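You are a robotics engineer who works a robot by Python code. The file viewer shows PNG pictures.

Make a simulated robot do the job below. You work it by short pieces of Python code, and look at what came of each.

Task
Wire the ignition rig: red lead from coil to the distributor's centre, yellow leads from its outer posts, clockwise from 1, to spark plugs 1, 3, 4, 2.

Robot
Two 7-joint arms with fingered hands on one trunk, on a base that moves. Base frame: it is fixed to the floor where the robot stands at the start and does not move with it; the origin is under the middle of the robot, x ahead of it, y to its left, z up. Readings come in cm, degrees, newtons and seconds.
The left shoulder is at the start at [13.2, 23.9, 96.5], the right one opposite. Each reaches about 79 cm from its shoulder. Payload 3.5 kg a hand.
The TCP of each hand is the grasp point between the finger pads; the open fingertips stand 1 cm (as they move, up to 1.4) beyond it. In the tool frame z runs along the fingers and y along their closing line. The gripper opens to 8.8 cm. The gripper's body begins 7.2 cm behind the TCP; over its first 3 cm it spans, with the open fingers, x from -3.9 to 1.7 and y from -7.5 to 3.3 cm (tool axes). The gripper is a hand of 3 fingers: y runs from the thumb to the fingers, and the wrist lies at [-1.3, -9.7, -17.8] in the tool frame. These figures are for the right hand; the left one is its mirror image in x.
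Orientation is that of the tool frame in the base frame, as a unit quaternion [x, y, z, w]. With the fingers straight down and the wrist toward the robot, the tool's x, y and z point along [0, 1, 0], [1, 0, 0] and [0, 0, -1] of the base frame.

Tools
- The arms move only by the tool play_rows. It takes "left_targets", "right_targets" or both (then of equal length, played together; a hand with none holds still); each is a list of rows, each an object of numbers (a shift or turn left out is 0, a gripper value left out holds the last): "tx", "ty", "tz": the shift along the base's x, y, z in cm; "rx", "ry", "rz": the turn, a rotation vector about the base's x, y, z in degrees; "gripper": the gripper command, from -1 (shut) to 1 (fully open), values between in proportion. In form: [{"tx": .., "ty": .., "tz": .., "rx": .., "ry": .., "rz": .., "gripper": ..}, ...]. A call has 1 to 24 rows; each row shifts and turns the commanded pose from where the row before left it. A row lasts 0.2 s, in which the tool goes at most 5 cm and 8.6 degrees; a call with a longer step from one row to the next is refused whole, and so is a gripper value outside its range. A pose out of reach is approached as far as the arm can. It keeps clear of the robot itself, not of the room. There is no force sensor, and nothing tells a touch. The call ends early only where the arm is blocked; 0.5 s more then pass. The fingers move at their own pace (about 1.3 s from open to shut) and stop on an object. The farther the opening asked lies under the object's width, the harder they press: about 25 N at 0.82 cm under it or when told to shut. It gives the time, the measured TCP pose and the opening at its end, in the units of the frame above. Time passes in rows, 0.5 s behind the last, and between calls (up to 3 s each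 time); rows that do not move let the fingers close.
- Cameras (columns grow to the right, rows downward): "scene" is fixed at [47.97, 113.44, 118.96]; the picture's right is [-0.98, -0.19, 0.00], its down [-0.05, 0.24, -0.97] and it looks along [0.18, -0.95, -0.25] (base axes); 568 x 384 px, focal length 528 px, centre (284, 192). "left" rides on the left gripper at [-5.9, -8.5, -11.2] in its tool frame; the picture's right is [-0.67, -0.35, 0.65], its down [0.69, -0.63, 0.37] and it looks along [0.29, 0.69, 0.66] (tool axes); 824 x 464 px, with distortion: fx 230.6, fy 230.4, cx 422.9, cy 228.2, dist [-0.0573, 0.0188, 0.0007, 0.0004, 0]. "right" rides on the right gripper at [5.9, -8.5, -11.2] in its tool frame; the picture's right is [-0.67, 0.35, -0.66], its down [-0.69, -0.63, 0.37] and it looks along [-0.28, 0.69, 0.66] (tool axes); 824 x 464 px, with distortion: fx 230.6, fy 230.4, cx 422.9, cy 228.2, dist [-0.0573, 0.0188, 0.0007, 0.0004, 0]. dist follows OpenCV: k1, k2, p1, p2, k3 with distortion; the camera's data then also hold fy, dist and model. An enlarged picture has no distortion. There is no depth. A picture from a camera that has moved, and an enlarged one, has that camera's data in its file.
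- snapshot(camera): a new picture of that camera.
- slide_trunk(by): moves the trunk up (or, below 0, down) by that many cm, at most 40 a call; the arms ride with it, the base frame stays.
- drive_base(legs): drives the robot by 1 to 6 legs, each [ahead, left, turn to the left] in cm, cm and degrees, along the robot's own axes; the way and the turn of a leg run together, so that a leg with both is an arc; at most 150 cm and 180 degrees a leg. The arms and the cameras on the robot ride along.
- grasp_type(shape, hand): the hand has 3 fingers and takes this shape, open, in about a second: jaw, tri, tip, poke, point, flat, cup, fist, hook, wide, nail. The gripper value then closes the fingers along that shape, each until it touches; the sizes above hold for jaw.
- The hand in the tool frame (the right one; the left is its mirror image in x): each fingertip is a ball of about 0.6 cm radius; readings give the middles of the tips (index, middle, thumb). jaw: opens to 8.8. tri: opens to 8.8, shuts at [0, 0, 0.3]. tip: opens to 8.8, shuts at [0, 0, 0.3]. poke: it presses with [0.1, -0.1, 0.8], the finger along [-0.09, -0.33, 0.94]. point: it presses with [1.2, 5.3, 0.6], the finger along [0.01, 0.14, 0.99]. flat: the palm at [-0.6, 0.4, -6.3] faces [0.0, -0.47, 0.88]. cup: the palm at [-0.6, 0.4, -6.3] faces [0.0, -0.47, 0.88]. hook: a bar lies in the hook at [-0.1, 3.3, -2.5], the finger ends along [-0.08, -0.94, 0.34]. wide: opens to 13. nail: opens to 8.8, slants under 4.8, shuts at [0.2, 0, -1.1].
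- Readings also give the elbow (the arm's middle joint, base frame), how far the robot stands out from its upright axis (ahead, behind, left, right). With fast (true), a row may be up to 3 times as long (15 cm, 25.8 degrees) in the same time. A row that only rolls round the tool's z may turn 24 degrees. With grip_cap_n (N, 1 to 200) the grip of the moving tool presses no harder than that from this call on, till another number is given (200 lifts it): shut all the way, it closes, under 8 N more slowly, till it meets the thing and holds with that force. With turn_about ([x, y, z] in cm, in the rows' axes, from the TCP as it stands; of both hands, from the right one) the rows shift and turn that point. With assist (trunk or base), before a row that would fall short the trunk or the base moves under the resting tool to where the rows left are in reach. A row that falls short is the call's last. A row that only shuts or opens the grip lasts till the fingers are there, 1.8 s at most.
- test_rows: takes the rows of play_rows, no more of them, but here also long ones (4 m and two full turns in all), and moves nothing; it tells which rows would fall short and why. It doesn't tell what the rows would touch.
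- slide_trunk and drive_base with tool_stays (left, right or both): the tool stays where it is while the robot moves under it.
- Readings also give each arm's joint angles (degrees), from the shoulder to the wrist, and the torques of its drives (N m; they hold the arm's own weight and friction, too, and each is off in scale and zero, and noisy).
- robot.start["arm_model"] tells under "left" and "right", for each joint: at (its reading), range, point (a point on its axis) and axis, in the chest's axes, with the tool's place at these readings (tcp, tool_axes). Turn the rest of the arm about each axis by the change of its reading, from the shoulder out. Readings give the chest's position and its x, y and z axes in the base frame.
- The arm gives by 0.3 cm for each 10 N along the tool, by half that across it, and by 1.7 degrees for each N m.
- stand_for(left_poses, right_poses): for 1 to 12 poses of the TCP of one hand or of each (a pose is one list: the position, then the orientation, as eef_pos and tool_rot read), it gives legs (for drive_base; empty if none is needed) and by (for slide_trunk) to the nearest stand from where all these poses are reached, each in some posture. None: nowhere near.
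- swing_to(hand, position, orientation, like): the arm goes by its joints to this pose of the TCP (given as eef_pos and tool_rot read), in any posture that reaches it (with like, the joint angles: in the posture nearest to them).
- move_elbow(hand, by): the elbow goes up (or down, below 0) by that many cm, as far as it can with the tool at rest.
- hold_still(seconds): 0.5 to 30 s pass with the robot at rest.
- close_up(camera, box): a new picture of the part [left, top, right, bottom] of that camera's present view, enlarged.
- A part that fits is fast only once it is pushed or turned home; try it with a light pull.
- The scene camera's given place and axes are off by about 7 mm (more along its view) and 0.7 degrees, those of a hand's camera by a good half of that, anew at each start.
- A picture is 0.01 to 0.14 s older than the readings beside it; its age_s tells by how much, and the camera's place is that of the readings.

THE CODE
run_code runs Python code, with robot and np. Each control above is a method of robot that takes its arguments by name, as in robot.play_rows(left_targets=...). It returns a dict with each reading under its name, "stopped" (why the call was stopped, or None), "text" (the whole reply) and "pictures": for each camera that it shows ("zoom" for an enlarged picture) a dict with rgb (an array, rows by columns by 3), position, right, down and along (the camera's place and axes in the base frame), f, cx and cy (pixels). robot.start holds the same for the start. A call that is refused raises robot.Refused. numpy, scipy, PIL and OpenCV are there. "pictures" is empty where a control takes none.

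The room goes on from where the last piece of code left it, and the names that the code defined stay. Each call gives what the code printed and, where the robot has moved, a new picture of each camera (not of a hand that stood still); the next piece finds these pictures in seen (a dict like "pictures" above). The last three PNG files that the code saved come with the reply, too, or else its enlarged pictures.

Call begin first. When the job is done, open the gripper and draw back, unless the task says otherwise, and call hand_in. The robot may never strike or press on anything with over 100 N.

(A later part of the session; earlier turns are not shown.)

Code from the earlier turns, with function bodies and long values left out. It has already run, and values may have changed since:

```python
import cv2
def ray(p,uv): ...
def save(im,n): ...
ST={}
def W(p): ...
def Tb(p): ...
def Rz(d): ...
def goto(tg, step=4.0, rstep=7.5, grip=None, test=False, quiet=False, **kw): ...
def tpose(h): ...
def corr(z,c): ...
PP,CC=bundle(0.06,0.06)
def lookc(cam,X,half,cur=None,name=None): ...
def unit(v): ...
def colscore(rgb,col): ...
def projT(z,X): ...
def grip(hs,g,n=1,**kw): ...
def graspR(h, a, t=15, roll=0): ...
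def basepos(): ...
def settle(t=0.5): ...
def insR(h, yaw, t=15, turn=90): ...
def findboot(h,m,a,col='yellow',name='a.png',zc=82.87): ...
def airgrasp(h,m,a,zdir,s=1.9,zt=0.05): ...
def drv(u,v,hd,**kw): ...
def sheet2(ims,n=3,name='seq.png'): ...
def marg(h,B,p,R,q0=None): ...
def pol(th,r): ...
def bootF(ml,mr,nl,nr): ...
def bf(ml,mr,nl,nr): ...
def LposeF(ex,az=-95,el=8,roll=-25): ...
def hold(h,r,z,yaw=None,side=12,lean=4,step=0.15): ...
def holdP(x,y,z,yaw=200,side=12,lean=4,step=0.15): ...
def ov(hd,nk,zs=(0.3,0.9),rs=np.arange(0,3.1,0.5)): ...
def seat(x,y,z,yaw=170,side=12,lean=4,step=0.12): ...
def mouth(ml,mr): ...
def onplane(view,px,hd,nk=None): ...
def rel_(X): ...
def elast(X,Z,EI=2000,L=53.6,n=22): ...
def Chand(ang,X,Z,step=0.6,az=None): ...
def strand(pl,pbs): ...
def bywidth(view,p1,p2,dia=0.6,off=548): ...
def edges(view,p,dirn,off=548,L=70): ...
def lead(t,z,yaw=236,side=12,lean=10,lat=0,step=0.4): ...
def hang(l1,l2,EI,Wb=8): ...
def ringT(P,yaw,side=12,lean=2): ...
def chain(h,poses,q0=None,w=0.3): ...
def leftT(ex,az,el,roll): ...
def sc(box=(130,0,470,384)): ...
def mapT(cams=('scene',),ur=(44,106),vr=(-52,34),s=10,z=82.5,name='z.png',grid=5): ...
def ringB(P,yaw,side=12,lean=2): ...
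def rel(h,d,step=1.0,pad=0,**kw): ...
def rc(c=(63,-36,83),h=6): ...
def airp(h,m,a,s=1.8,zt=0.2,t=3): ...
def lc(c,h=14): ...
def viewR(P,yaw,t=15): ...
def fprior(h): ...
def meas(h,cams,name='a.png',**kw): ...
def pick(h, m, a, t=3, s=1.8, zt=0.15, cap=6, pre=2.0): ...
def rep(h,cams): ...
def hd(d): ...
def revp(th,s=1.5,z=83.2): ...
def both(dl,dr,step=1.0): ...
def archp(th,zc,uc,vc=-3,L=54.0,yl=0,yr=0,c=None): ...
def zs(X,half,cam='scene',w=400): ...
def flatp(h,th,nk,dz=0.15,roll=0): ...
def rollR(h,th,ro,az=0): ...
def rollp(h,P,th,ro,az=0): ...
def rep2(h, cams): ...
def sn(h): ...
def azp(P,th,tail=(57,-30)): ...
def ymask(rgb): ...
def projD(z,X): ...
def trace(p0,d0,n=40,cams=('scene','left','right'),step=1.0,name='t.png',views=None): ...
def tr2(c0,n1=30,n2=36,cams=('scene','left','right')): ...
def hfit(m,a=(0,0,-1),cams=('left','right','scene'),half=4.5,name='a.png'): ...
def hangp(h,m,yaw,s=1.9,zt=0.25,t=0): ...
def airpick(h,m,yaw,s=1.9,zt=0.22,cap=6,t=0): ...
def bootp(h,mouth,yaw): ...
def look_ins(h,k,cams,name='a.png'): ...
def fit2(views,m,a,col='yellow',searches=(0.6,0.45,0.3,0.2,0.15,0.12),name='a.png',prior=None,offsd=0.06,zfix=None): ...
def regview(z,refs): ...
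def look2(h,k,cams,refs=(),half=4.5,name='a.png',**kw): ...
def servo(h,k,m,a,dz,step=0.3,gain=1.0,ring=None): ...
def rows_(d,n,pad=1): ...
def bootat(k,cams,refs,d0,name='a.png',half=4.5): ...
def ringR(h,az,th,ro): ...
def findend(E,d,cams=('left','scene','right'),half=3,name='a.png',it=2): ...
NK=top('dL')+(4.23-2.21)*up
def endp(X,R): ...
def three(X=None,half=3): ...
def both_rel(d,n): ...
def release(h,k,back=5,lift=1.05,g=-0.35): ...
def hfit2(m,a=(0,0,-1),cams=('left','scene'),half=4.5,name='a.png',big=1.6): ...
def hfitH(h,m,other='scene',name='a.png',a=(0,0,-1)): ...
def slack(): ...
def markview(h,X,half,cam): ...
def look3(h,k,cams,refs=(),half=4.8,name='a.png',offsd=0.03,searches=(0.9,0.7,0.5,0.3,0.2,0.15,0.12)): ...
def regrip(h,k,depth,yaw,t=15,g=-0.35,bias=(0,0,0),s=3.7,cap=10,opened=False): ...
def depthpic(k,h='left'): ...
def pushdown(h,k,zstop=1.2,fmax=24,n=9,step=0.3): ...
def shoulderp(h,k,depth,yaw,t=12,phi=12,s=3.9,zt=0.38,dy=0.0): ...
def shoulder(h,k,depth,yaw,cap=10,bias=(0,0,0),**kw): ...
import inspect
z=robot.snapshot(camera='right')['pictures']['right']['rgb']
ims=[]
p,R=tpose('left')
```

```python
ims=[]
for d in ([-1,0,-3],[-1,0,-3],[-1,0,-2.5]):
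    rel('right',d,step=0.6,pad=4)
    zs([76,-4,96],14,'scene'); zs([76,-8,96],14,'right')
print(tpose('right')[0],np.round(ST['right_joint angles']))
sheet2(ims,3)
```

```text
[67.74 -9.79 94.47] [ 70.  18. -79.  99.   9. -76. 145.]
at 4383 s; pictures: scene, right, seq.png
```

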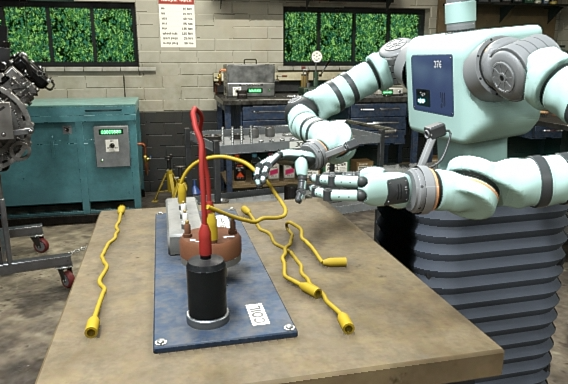

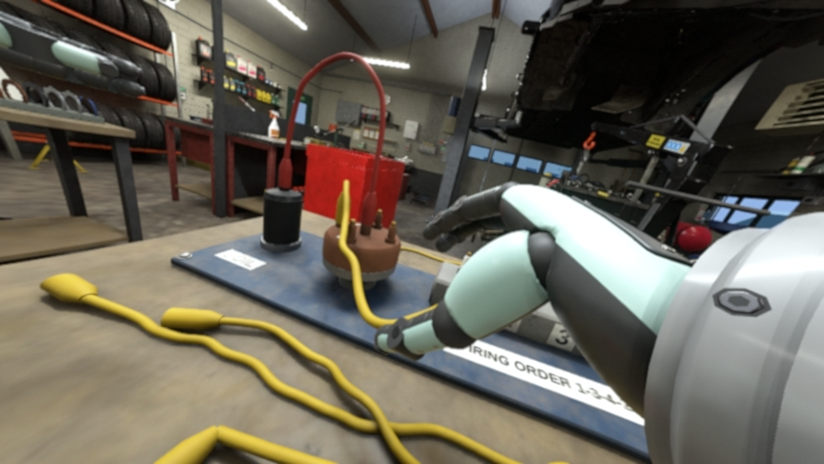

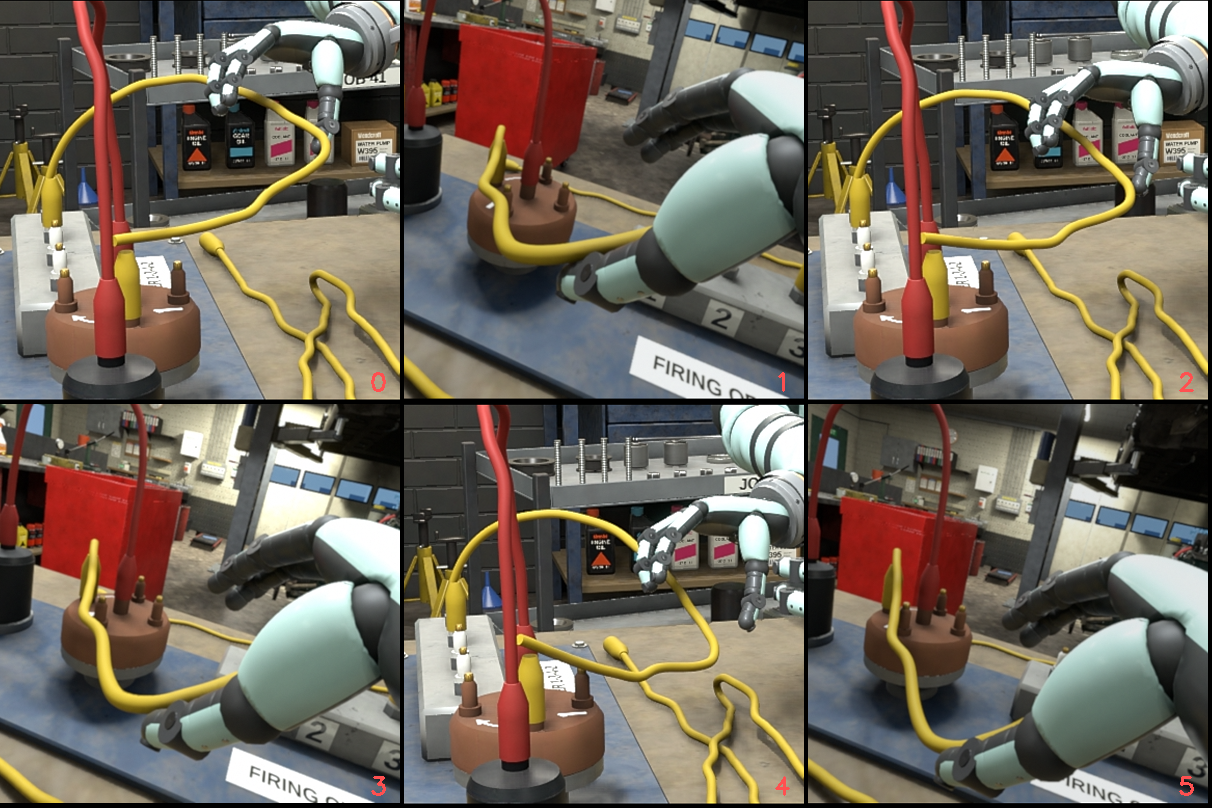

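```python
rel('right',[-1.5,0,0.5],step=0.5,pad=2)
rel('right',[0,0,12],step=1.5,pad=2)
settle()
print(tpose('right')[0],np.round(ST['right_joint angles']))
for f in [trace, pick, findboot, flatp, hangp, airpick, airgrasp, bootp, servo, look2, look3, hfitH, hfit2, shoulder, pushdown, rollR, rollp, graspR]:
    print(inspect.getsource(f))
z=robot.snapshot(camera='scene')['pictures']['scene']['rgb']; save(cv2.resize(z,None,fx=2,fy=2,interpolation=cv2.INTER_CUBIC),'sc.png')
```

```text
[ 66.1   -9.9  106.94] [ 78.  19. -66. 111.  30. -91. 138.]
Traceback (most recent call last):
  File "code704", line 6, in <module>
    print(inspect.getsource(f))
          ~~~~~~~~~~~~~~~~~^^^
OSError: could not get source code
at 4387 s; pictures: scene, right
```

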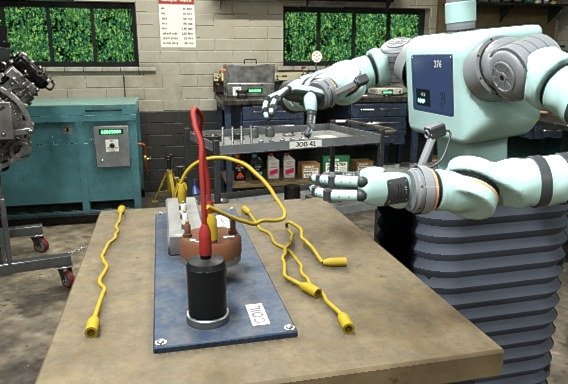

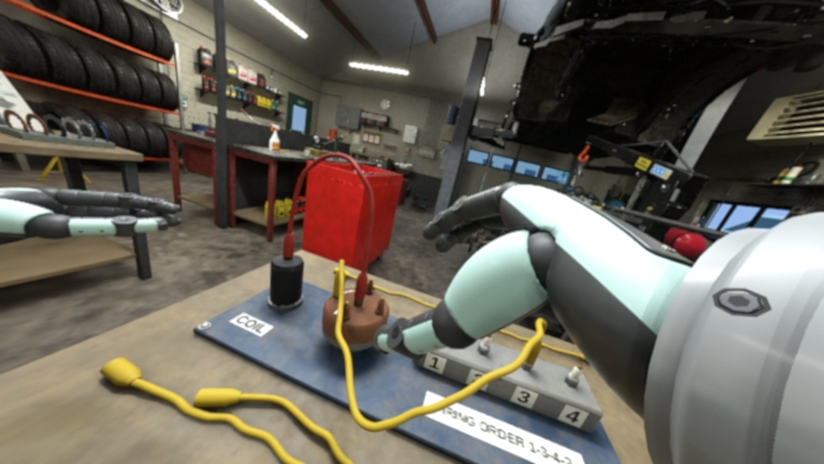

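```python
p,R=tpose('left'); print(p,np.round(ST['left_joint angles']),basepos())
goto({'left':(p+np.array([0,0,4]),Rz(0)@insR('left',48,25))},step=2)
settle()
tc=trace(np.array([81.0,4.1,95.5]),unit([-1,-0.4,-0.3]),n=52)
print(np.round(np.array(tc)[::3],1) if not isinstance(tc,tuple) else [np.round(np.array(x)[::3],1) for x in tc])
```

```text
[ 68.23  17.51 102.53] [-13.  66.   6. 110. 115.  10.  35.] (np.float64(19.623043572468205), np.float64(-26.393767464176353), 0.0)
left at [ 68.31  17.67 106.51] err [ 0.08  0.15 -0.02] rot err 0.77 q [-60. 103.  44. 114. 160.  17.   8.] elb [ 23.  27. 125.] w 2.06
[[ 81.    4.1  95.5]
 [ 79.1   2.5  93.8]
 [ 77.2   0.7  92.4]
 [ 74.8  -0.5  91.2]
 [ 72.7  -2.7  91. ]
 [ 70.6  -4.6  90.3]
 [ 68.3  -6.4  89.7]
 [ 67.1  -9.1  89.4]
 [ 66.2 -11.8  88.5]
 [ 65.7 -14.6  87.7]
 [ 65.1 -17.4  86.6]
 [ 64.6 -20.2  85.7]
 [ 64.  -23.   84.8]
 [ 63.3 -25.7  84. ]
 [ 62.7 -28.5  83.1]
 [ 62.  -31.3  82.2]
 [ 61.4 -34.1  81.3]
 [ 60.8 -36.9  80.4]]
at 4389 s; pictures: scene, left, t.png
```

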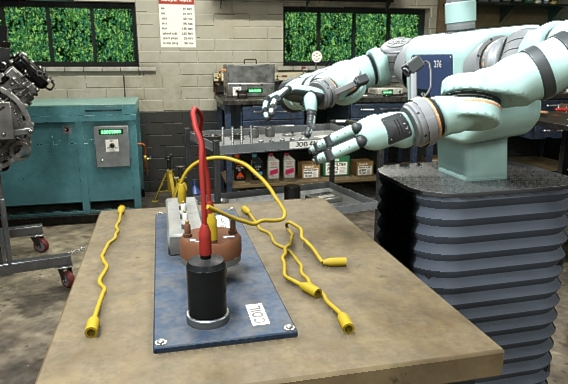

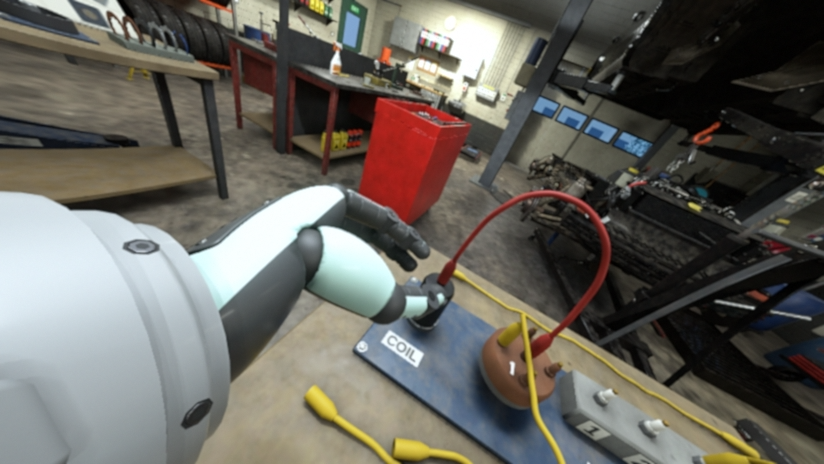

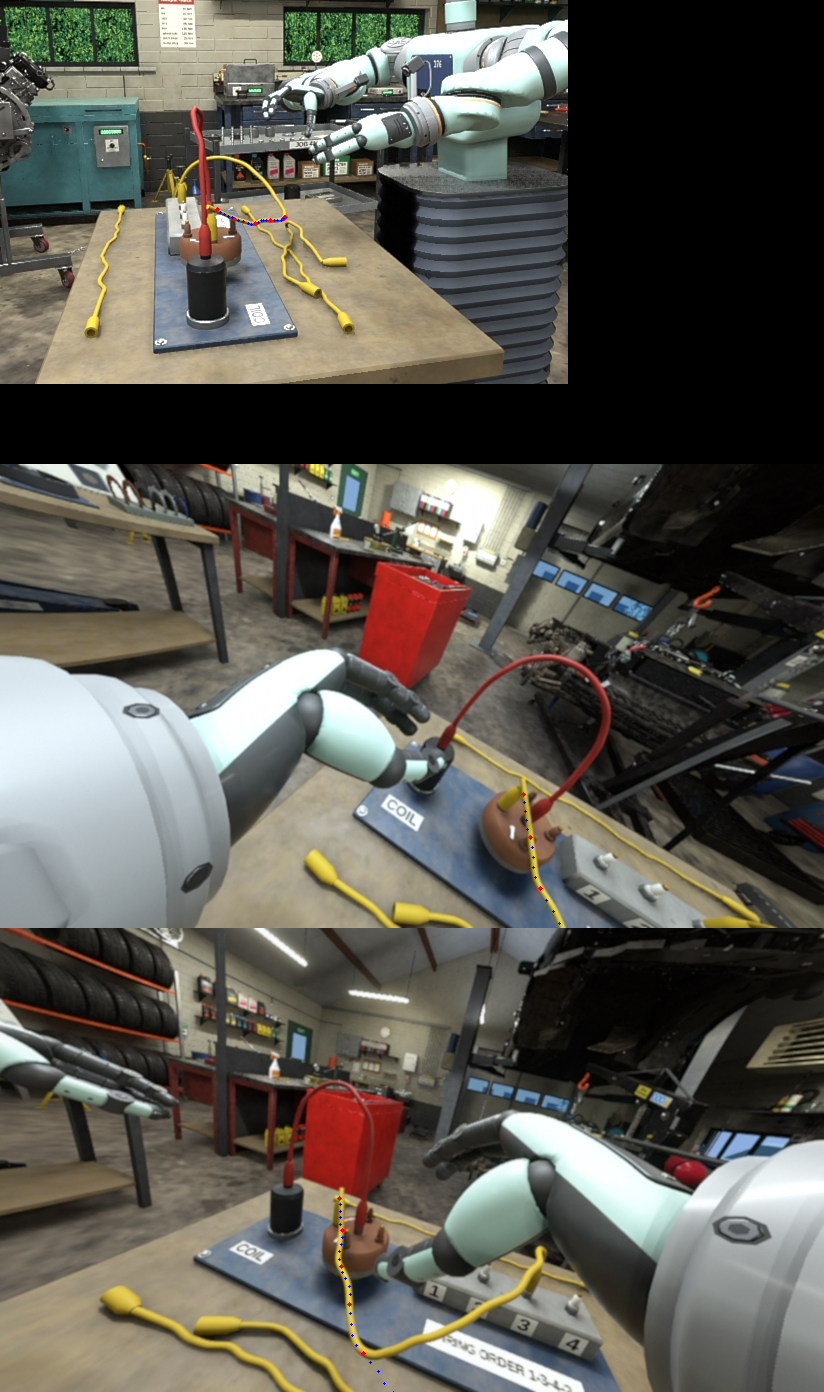

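```python
goto({'left':(np.array([66.,12,108]),insR('left',35,10))},step=2)
p,R=tpose('right'); goto({'right':(np.array([62.,-20,108]),insR('right',45,25))},step=2); settle()
tc2=trace(np.array([85.4,-26.8,93.2]),unit([-0.1,0,1]),n=44)
print(np.round(np.array(tc2)[::2],1))
```

```text
left at [ 65.9   11.92 107.87] err [-0.1  -0.08 -0.13] rot err 0.46 q [-25.  85.  18. 119. 136.   4.  28.] elb [ 20.  28. 115.] w 2.06
right at [ 61.97 -20.11 108.09] err [-0.03 -0.11  0.09] rot err 0.19 q [  44.   -1.  -49.  127.   18. -134.  165.] elb [ 43. -45.  93.] w 6.57
[[ 85.4 -26.8  93.2]
 [ 85.  -27.   95.1]
 [ 83.7 -27.2  96.6]
 [ 82.1 -27.2  97.8]
 [ 80.7 -27.3  99.2]
 [ 79.3 -27.4 100.6]
 [ 77.9 -27.5 102. ]
 [ 76.5 -27.6 103.5]
 [ 75.  -27.7 104.9]
 [ 73.6 -27.8 106.3]
 [ 72.2 -27.9 107.7]
 [ 70.5 -28.6 108.5]
 [ 68.9 -29.  109.6]
 [ 67.3 -29.4 110.6]
 [ 65.6 -29.8 111.7]
 [ 64.  -30.3 112.8]
 [ 62.4 -30.7 113.9]
 [ 60.8 -31.1 115. ]
 [ 59.1 -31.5 116.1]
 [ 57.5 -32.  117.1]
 [ 55.9 -32.4 118.2]
 [ 54.3 -32.8 119.3]
 [ 52.6 -33.2 120.4]]
at 4392 s; pictures: scene, right, left, t.png
```

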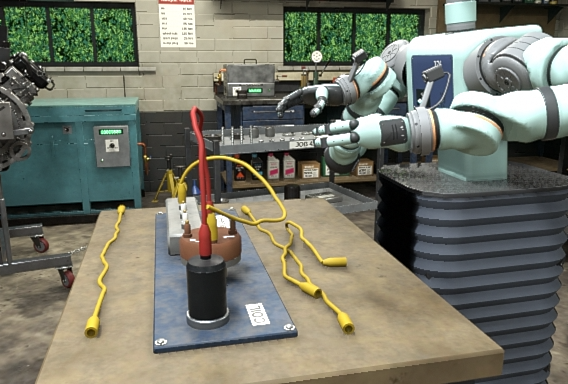

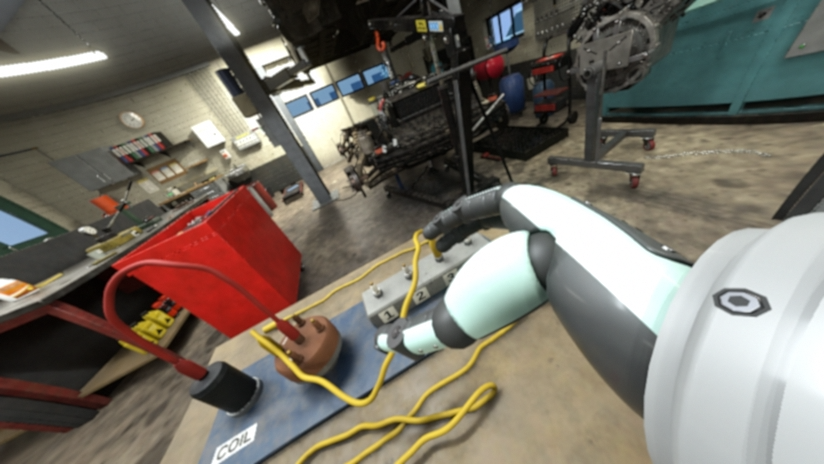

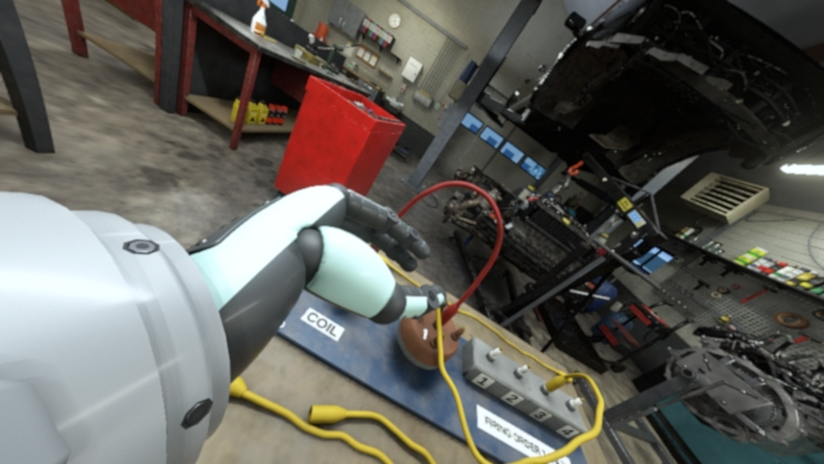

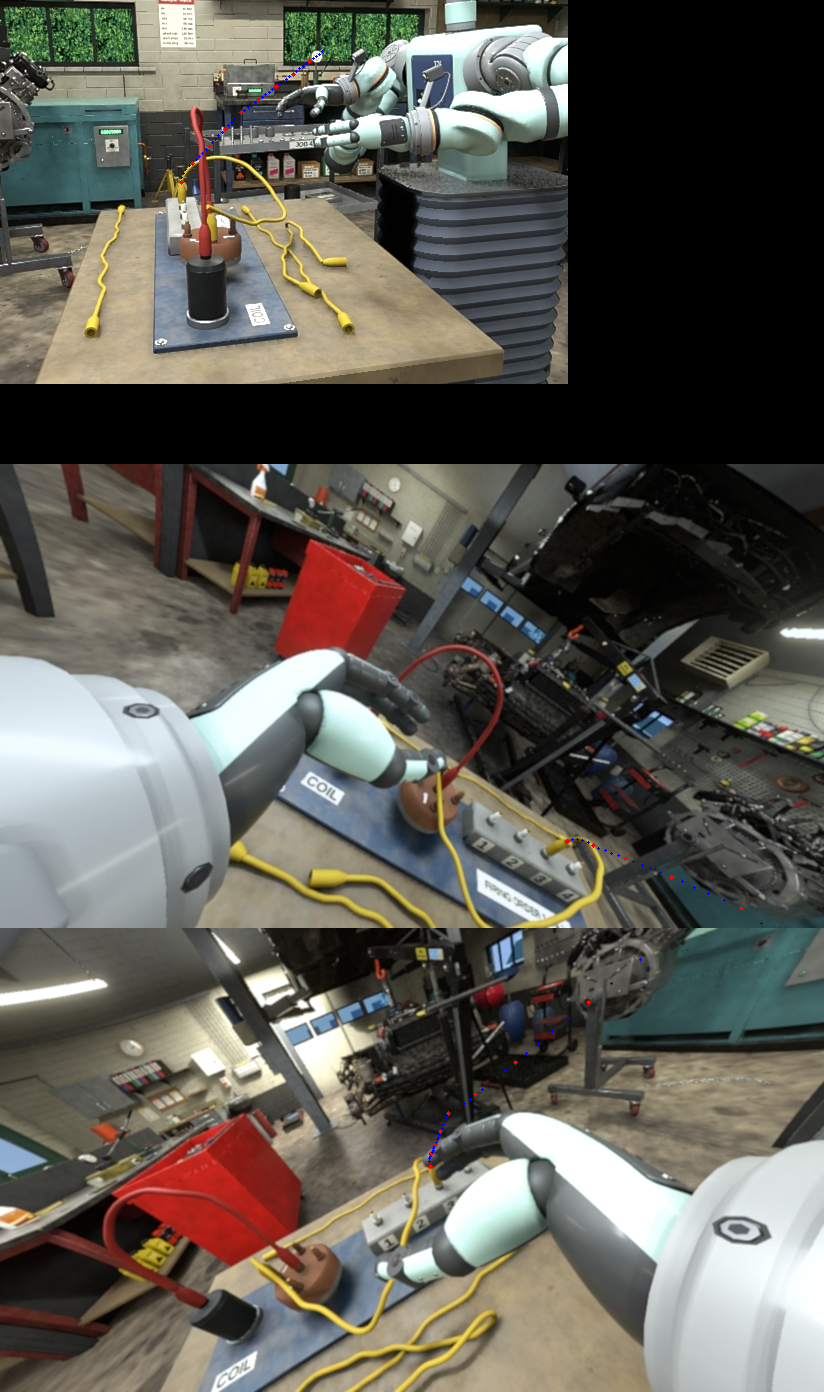

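```python
def raymatch(za,px,zbs,rng=(20,160),col='yellow'):
    o,r=ray(za,np.array(px,float)); ts=np.arange(rng[0],rng[1],0.1); X=np.array([Tb(o+t*r) for t in ts]); sc_=np.ones(len(ts))
    for z in zbs:
        uv=projT(z,X); S=colscore(z['rgb'],col); H,Wd=S.shape
        ok=(uv[:,0]>1)&(uv[:,0]<Wd-2)&(uv[:,1]>1)&(uv[:,1]<H-2)&(((np.array([W(x) for x in X])-z['position'])@z['along'])>2)
        s=np.zeros(len(ts)); s[ok]=S[uv[ok,1].astype(int),uv[ok,0].astype(int)]; sc_*=s>0.5
    lab,n=__import__('scipy.ndimage').ndimage.label(sc_>0)
    return [np.round(X[lab==i+1].mean(0),1).tolist() for i in range(n)]
def snapc(c):
    z=dict(robot.snapshot(camera=c)['pictures'][c]); z['cam']=c; return corr(z,CC[c])
zsn,zl,zr=snapc('scene'),snapc('left'),snapc('right')
for px in [(190,169),(215,157),(230,159),(245,165),(262,180),(275,196),(285,212)]:
    print(px,raymatch(zsn,px,[zl],(100,150)),raymatch(zsn,px,[zr],(100,150)))
```

```text
(190, 169) [[83.6, -24.7, 96.4], [83.6, -25.6, 96.2], [83.3, -30.8, 95.2], [83.3, -32.7, 94.8]] [[83.7, -24.3, 96.5], [83.6, -25.0, 96.4]]
(215, 157) [[78.7, -21.4, 99.3], [78.5, -23.7, 98.9]] [[78.5, -23.2, 99.0]]
(230, 159) [[76.4, -15.4, 99.9], [75.6, -21.7, 98.8]] [[75.6, -21.9, 98.7], [75.5, -22.3, 98.7], [75.2, -24.7, 98.2]]
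(245, 165) [[74.0, -12.4, 99.2], [72.8, -20.0, 97.7]] [[72.8, -20.1, 97.7]]
(262, 180) [[70.0, -16.1, 95.3]] []
(275, 196) [[68.2, -12.0, 92.9]] [[68.2, -12.3, 92.9], [65.6, -24.5, 89.7]]
(285, 212) [] [[67.0, -8.9, 90.5], [65.2, -16.4, 88.3], [65.0, -17.3, 88.0]]
at 4392 s; pictures: none, as the robot has not moved
```

```python
R=insR('right',30,18)
B_=basepos()
for P in ([77,-19.2,104],[76,-18.5,91]): print(marg('right',B_,np.array(P,float),R,ST['right_joint angles']))
grip('right',-0.6,1)
goto({'right':(np.array([76.8,-19.5,105.]),R)},step=2); settle()
ims=[]
zs([76,-15,95],13,'scene')
for i in range(3):
    rel('right',[0,0.3,-3.3],step=0.6,pad=2); zs([76,-15,95],13,'scene')
zs([78,-20,95],10,'left');zs([78,-20,95],10,'right')
sheet2(ims,3); print(tpose('right')[0],Tb(ST['right_elbow']))
```

```text
([38, -7, -21, 100, 7, -65, 112], np.float64(0.0), 16)
([26, -9, -23, 88, -9, -39, 108], np.float64(0.0), 14)
right at [ 76.71 -19.59 105.04] err [-0.09 -0.09  0.04] rot err 0.39 q [ 50.  16. -40. 104.  14. -72. 145.] elb [ 48. -53.  98.] w 2.0
[ 76.81 -18.57  95.14] [ 44.1  -52.21  93.86]
at 4402 s; pictures: scene, right, seq.png
```

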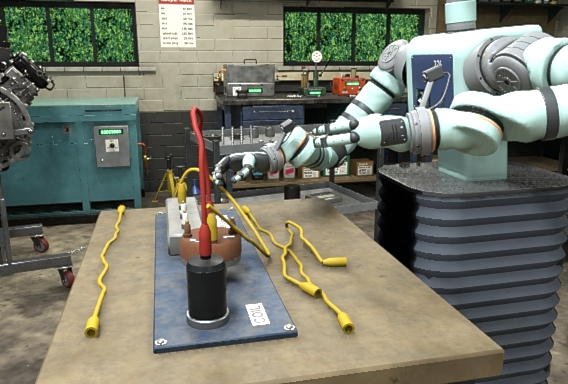

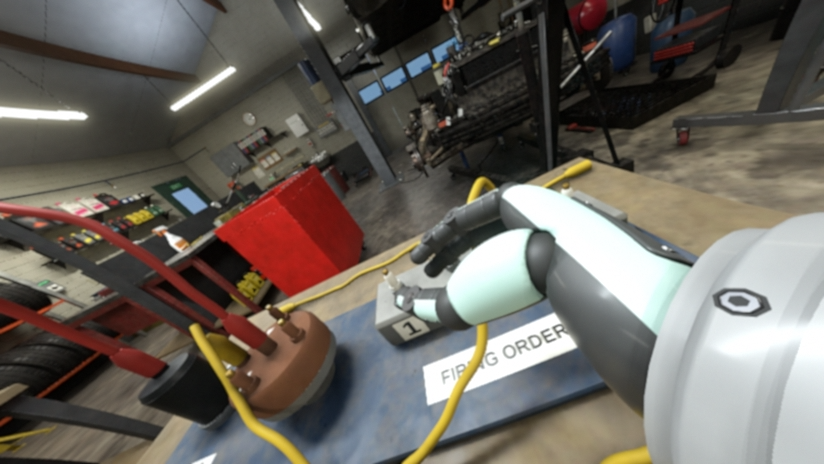

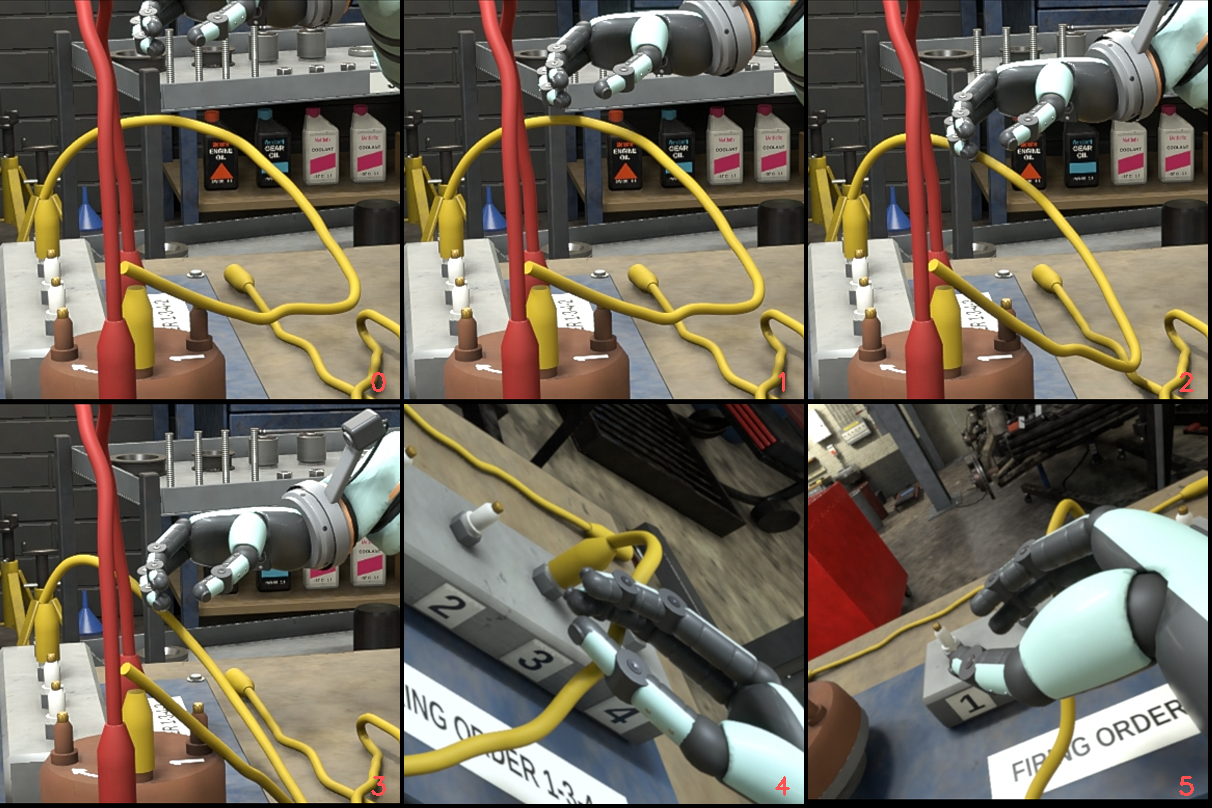

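```python
ims=[]
rel('right',[0.3,0,-3.0],step=0.5,pad=2); zs([76,-15,92],13,'scene'); zs([84,-26,93],5,'left')
robot.hold_still(seconds=6)
zs([76,-15,92],13,'scene')
rel('right',[-0.3,0,10.0],step=0.8,pad=4); zs([76,-15,92],13,'scene'); zs([84,-26,93],5,'left'); zs([79,1,93],5,'left')
sheet2(ims,3); print(tpose('right')[0],Tb(ST['right_elbow']))
```

```text
[ 76.79 -18.53 102.07] [ 45.87 -51.28  95.46]
at 4414 s; pictures: scene, right, seq.png
```

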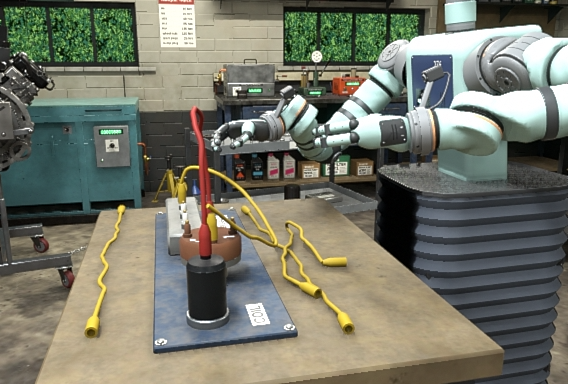

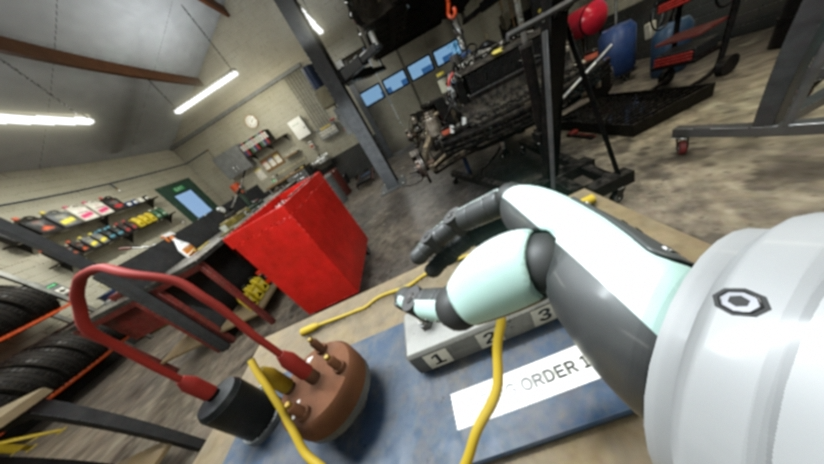

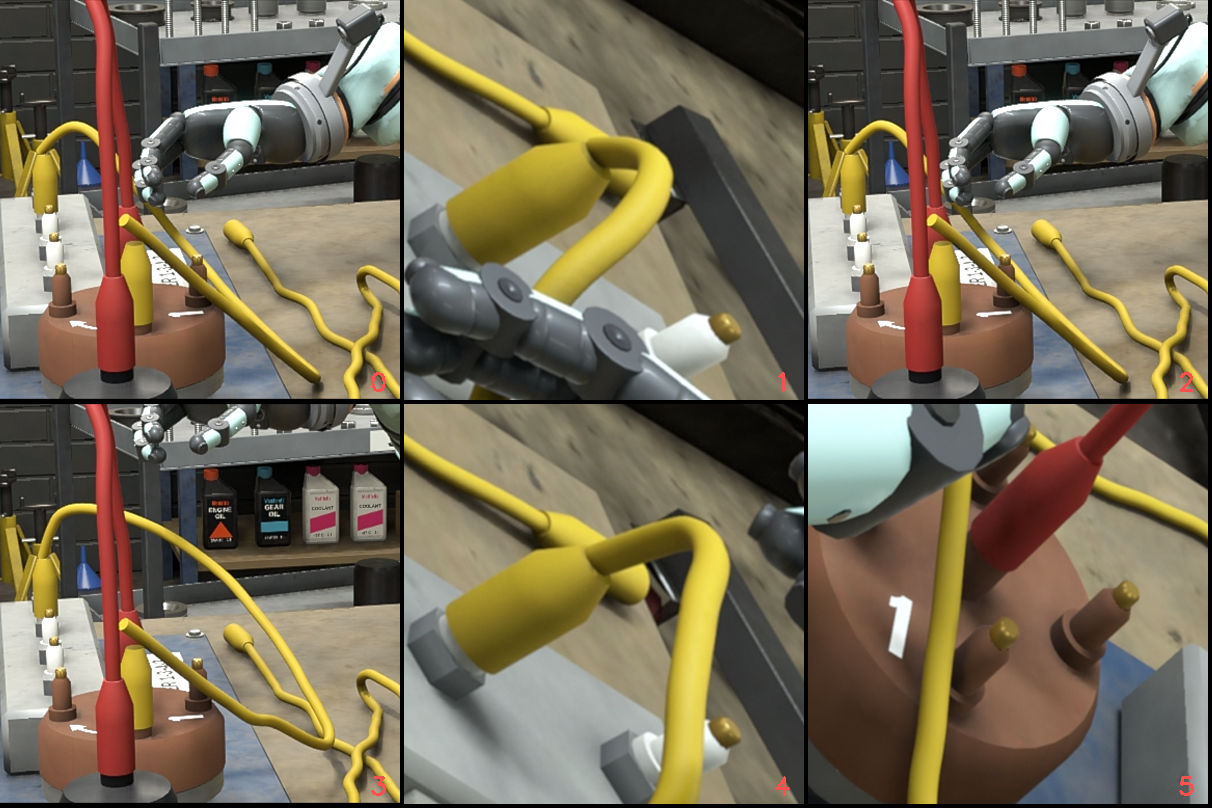

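```python
goto({'right':(np.array([66.,-16,106]),insR('right',40,25))},step=2); settle()
tc=trace(np.array([81.2,4.0,95.3]),unit([-1,-0.5,-0.8]),n=22,name=None)
tc=np.array(tc); print(np.round(tc[::2],1))
d=np.linalg.norm(tc[:,:2]-PP['d1'][:2],axis=1); print(np.round(d[:9],2))
zsn,zl,zr=snapc('scene'),snapc('left'),snapc('right')
S=colscore(zsn['rgb'],'yellow')
for x in (192,215,228,240,252,262,270):
    ys=np.nonzero(S[150:200+(x>250)*25,x]>0.5)[0]+150
    if len(ys): px=(x+0.5,ys[:4].mean()+0.5); print(px,raymatch(zsn,px,[zl],(110,150)),raymatch(zsn,px,[zr],(110,150)))
ims=[]; three([78.3,1.5,92],3.5); sheet2(ims,3)
```

```text
right at [ 65.92 -15.73 106.08] err [-0.08  0.27  0.08] rot err 0.23 q [  44.   -4.  -45.  115.    9. -112.  152.] elb [ 43. -44.  94.] w 1.69
[[81.2  4.  95.3]
 [80.1  3.3 94. ]
 [78.8  2.6 92.6]
 [77.5  2.  91.3]
 [76.   1.3 90.1]
 [74.9  0.2 88.9]
 [73.8 -1.4 88.4]
 [72.7 -2.7 87.4]
 [71.3 -3.7 86.3]
 [70.1 -5.  85.4]
 [69.2 -6.7 84.8]
 [69.3 -8.6 84.6]]
[4.32 3.6  3.1  2.47 1.91 1.49 1.46 1.75 2.33]
(192.5, np.float64(166.0)) [[83.1, -24.1, 97.1], [83.1, -24.7, 97.0], [83.1, -25.5, 96.9]] []
(215.5, np.float64(172.0)) [[78.6, -22.4, 96.0]] []
(228.5, np.float64(181.0)) [] []
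(240.5, np.float64(187.0)) [] []
(252.5, np.float64(207.0)) [] []
(262.5, np.float64(216.0)) [] [[68.3, -25.2, 85.1], [68.0, -26.3, 84.7], [67.8, -27.4, 84.4]]
at 4416 s; pictures: scene, right, seq.png
```

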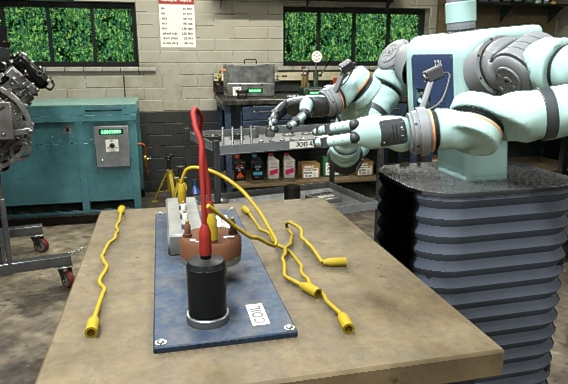

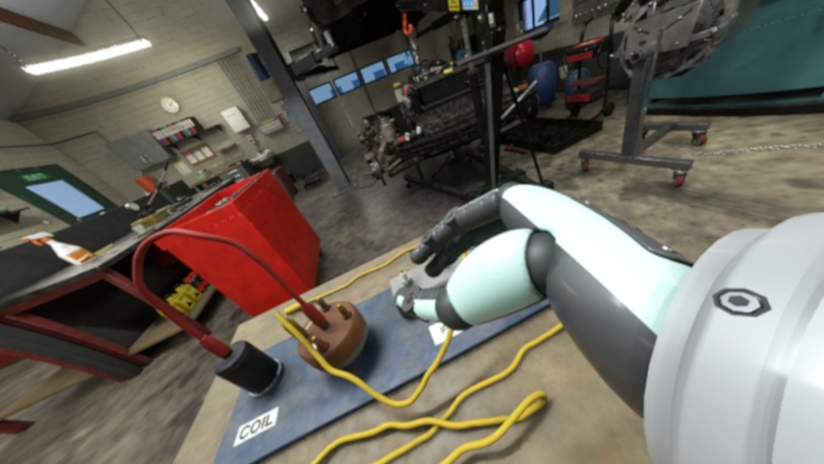

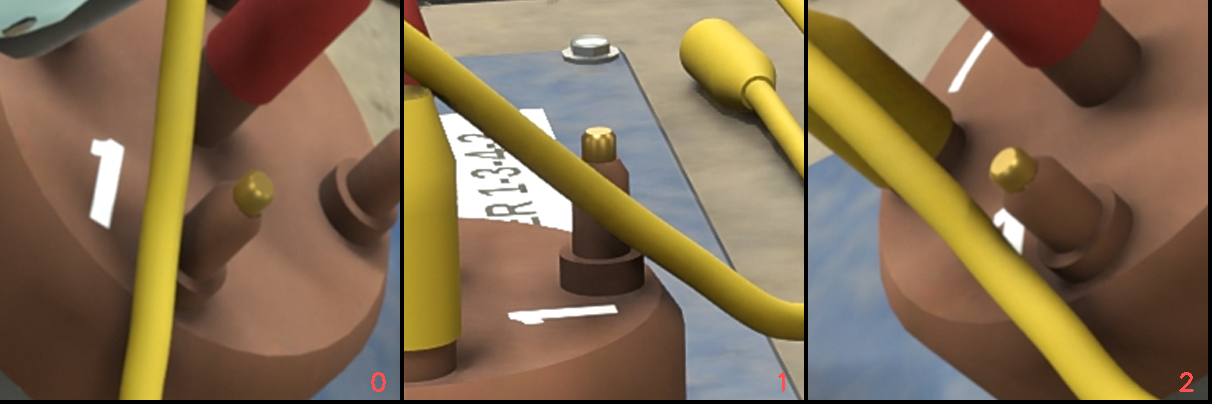

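```python
goto({'right':(np.array([64.,-28,108]),insR('right',40,20))},step=3,quiet=True)
drv(8,-24,0)
print(tpose('left')[0],tpose('right')[0],np.round(ST['left_joint angles']),np.round(ST['right_joint angles']))
ims=[]; three([62,-20,84],9); sheet2(ims,3)
```

```text
base [  7.  -24.2   0.3] None
[ 53.91  14.32 108.09] [ 52.08 -25.66 108.08] [-25.  85.  18. 119. 136.   4.  28.] [  34.   13.  -37.  138.   18. -111.  148.]
at 4420 s; pictures: scene, right, left, seq.png
```

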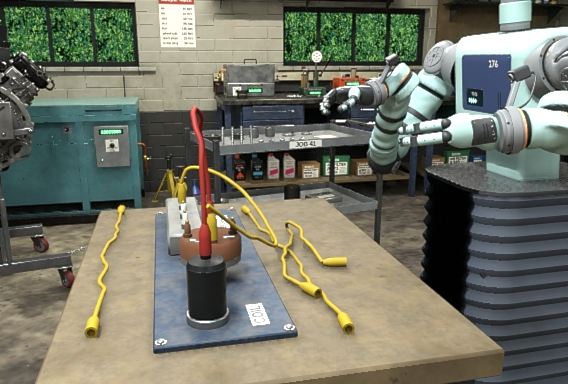

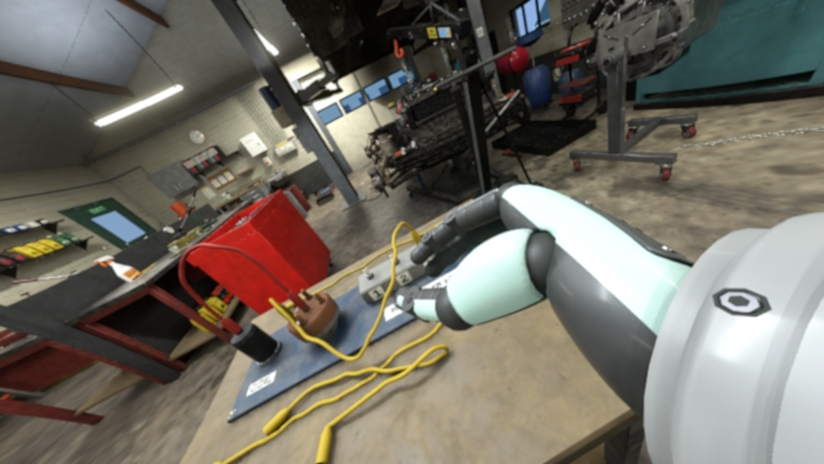

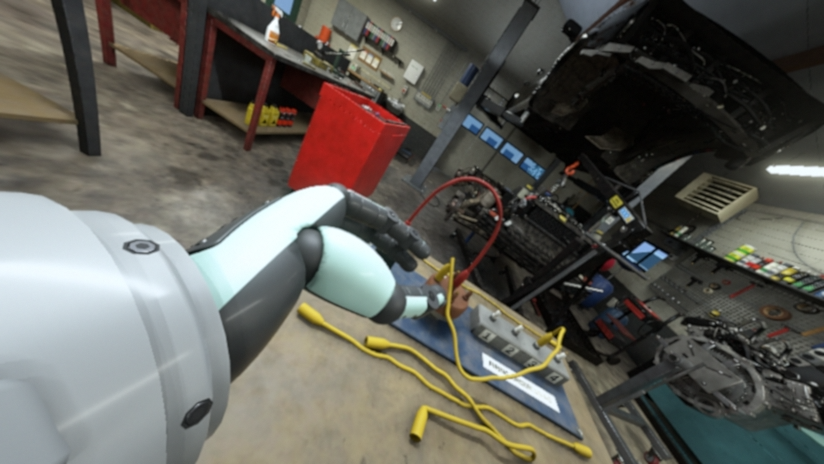

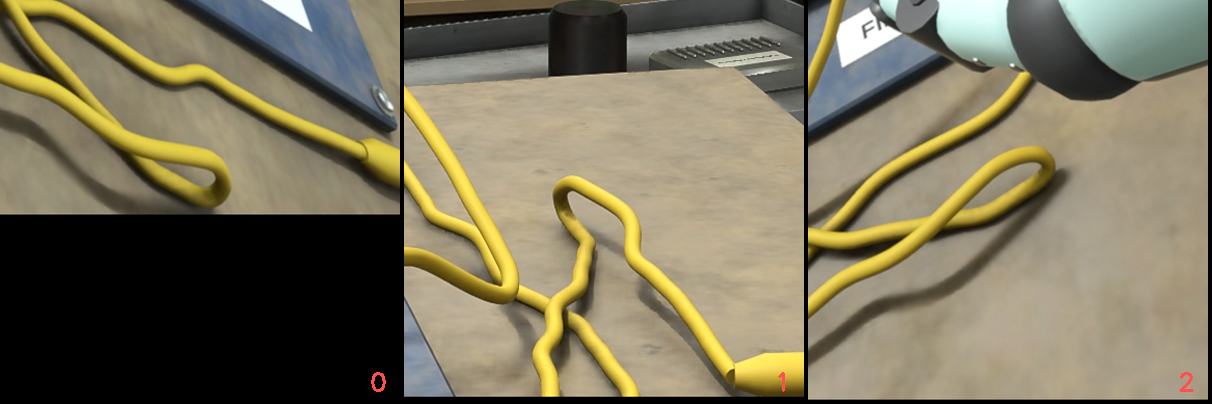

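```python
goto({'left':(np.array([55.,2,104]),insR('left',35,30))},step=3,quiet=True); settle()
tb=np.array(trace(np.array([61.3,-1.5,82.9]),unit([0,-1,0.1]),n=30)); print(np.round(tb[::1],1))
ims=[]; three([61,-0.5,83],3.5); sheet2(ims,3)
```

```text
[[ 61.3  -1.5  82.9]
 [ 61.8  -2.4  82.9]
 [ 62.   -3.3  83. ]
 [ 62.1  -4.3  83. ]
 [ 62.1  -5.3  83.3]
 [ 62.2  -6.3  83.4]
 [ 62.2  -7.3  83.6]
 [ 62.4  -8.3  83.6]
 [ 62.5  -9.2  83.6]
 [ 62.6 -10.2  83.7]
 [ 62.8 -11.2  83.7]
 [ 62.8 -12.2  83.6]
 [ 62.8 -13.2  83.5]
 [ 63.3 -14.   83.7]
 [ 63.6 -15.   83.6]
 [ 63.5 -15.9  83.3]
 [ 63.3 -16.8  83. ]
 [ 63.6 -17.8  82.9]
 [ 63.2 -18.5  82.4]
 [ 63.2 -19.5  82.2]
 [ 63.  -20.5  82.1]
 [ 63.  -21.5  82.1]
 [ 63.3 -22.4  82.4]
 [ 63.2 -23.3  82.6]
 [ 63.  -24.3  82.5]
 [ 62.6 -25.2  82.8]
 [ 62.3 -26.1  82.7]
 [ 62.1 -27.1  82.5]
 [ 61.9 -28.   82.2]
 [ 61.6 -28.9  81.9]
 [ 61.4 -29.8  81.5]]
at 4422 s; pictures: scene, left, t.png, seq.png
```

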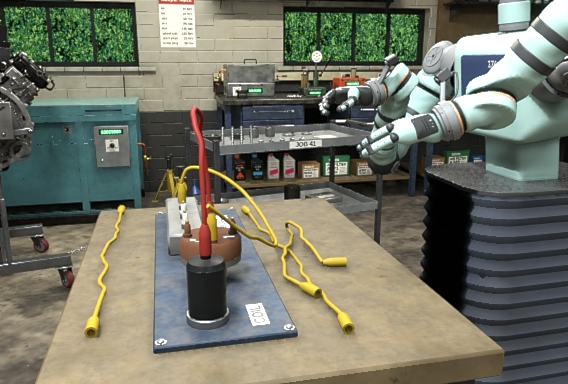

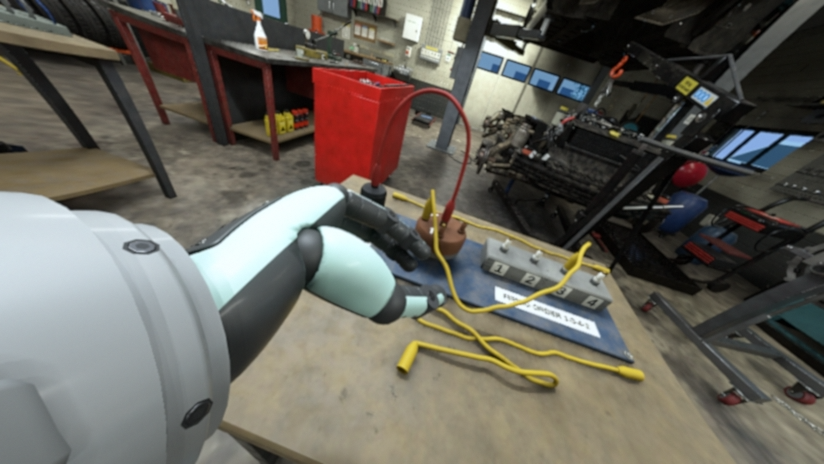

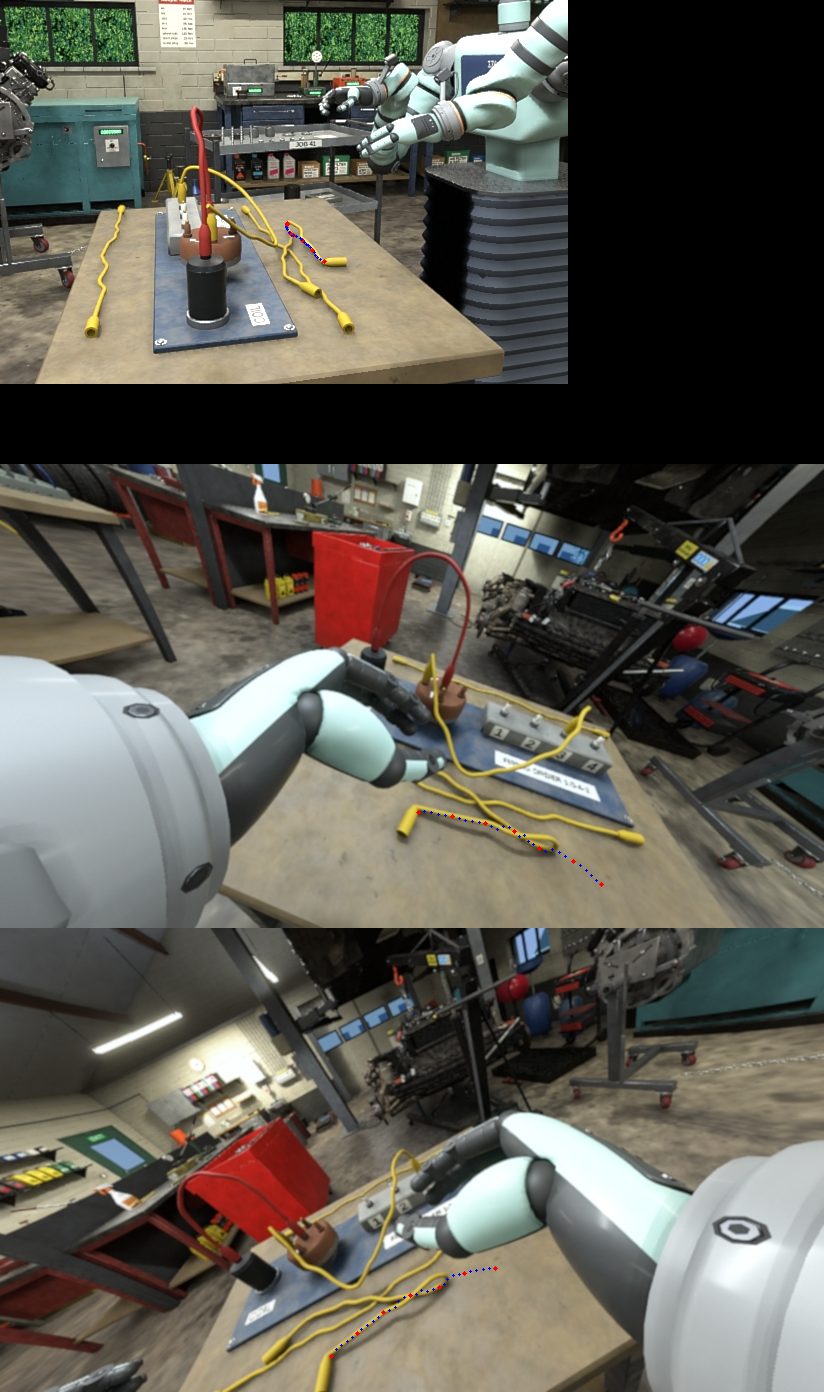

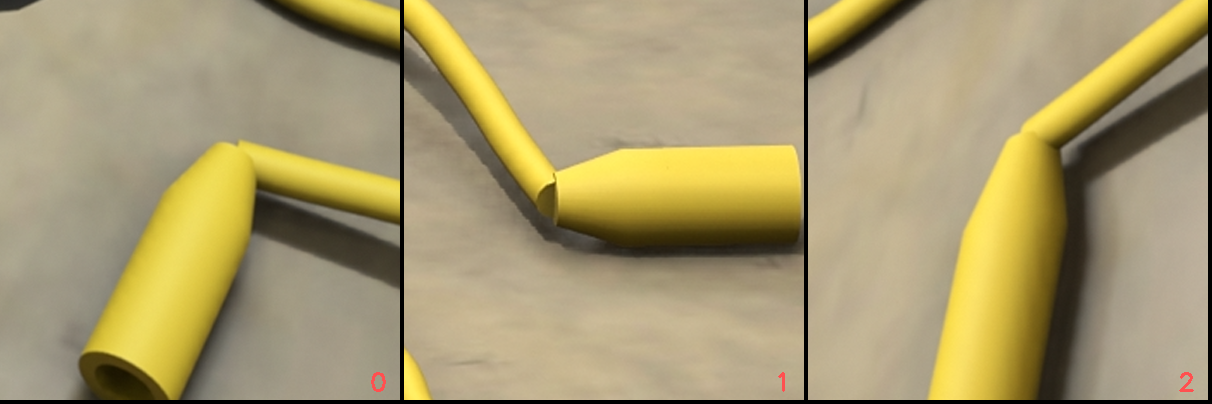

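```python
X0=[62,-17,84]
vs=[lookc(c,np.array(X0,float),7.5) for c in ('scene','left','right')]
tb=np.array(trace(np.array([62.3,-9.0,83.7]),unit([0,-1,0.15]),n=24,views=vs,step=0.8)); print(np.round(tb,1))
```

```text
[[ 62.3  -9.   83.7]
 [ 62.4  -9.8  83.9]
 [ 62.6 -10.5  83.9]
 [ 62.8 -11.3  84. ]
 [ 62.8 -12.1  84. ]
 [ 62.6 -12.9  84.1]
 [ 62.4 -13.6  84.4]
 [ 62.3 -14.4  84.5]
 [ 62.2 -15.2  84.6]
 [ 62.2 -16.   84.7]
 [ 62.3 -16.8  84.7]
 [ 62.6 -17.5  84.8]
 [ 62.8 -18.3  84.8]
 [ 63.  -19.1  84.8]
 [ 63.2 -19.8  84.8]
 [ 63.4 -20.6  84.7]
 [ 63.4 -21.4  84.4]
 [ 63.4 -22.   84. ]
 [ 63.4 -22.5  83.3]
 [ 63.4 -22.7  82.5]
 [ 63.8 -22.8  81.8]
 [ 64.1 -22.5  81.2]
 [ 64.4 -22.2  80.5]
 [ 65.1 -22.1  80. ]
 [ 65.7 -21.8  79.7]]
at 4422 s; pictures: t.png
```

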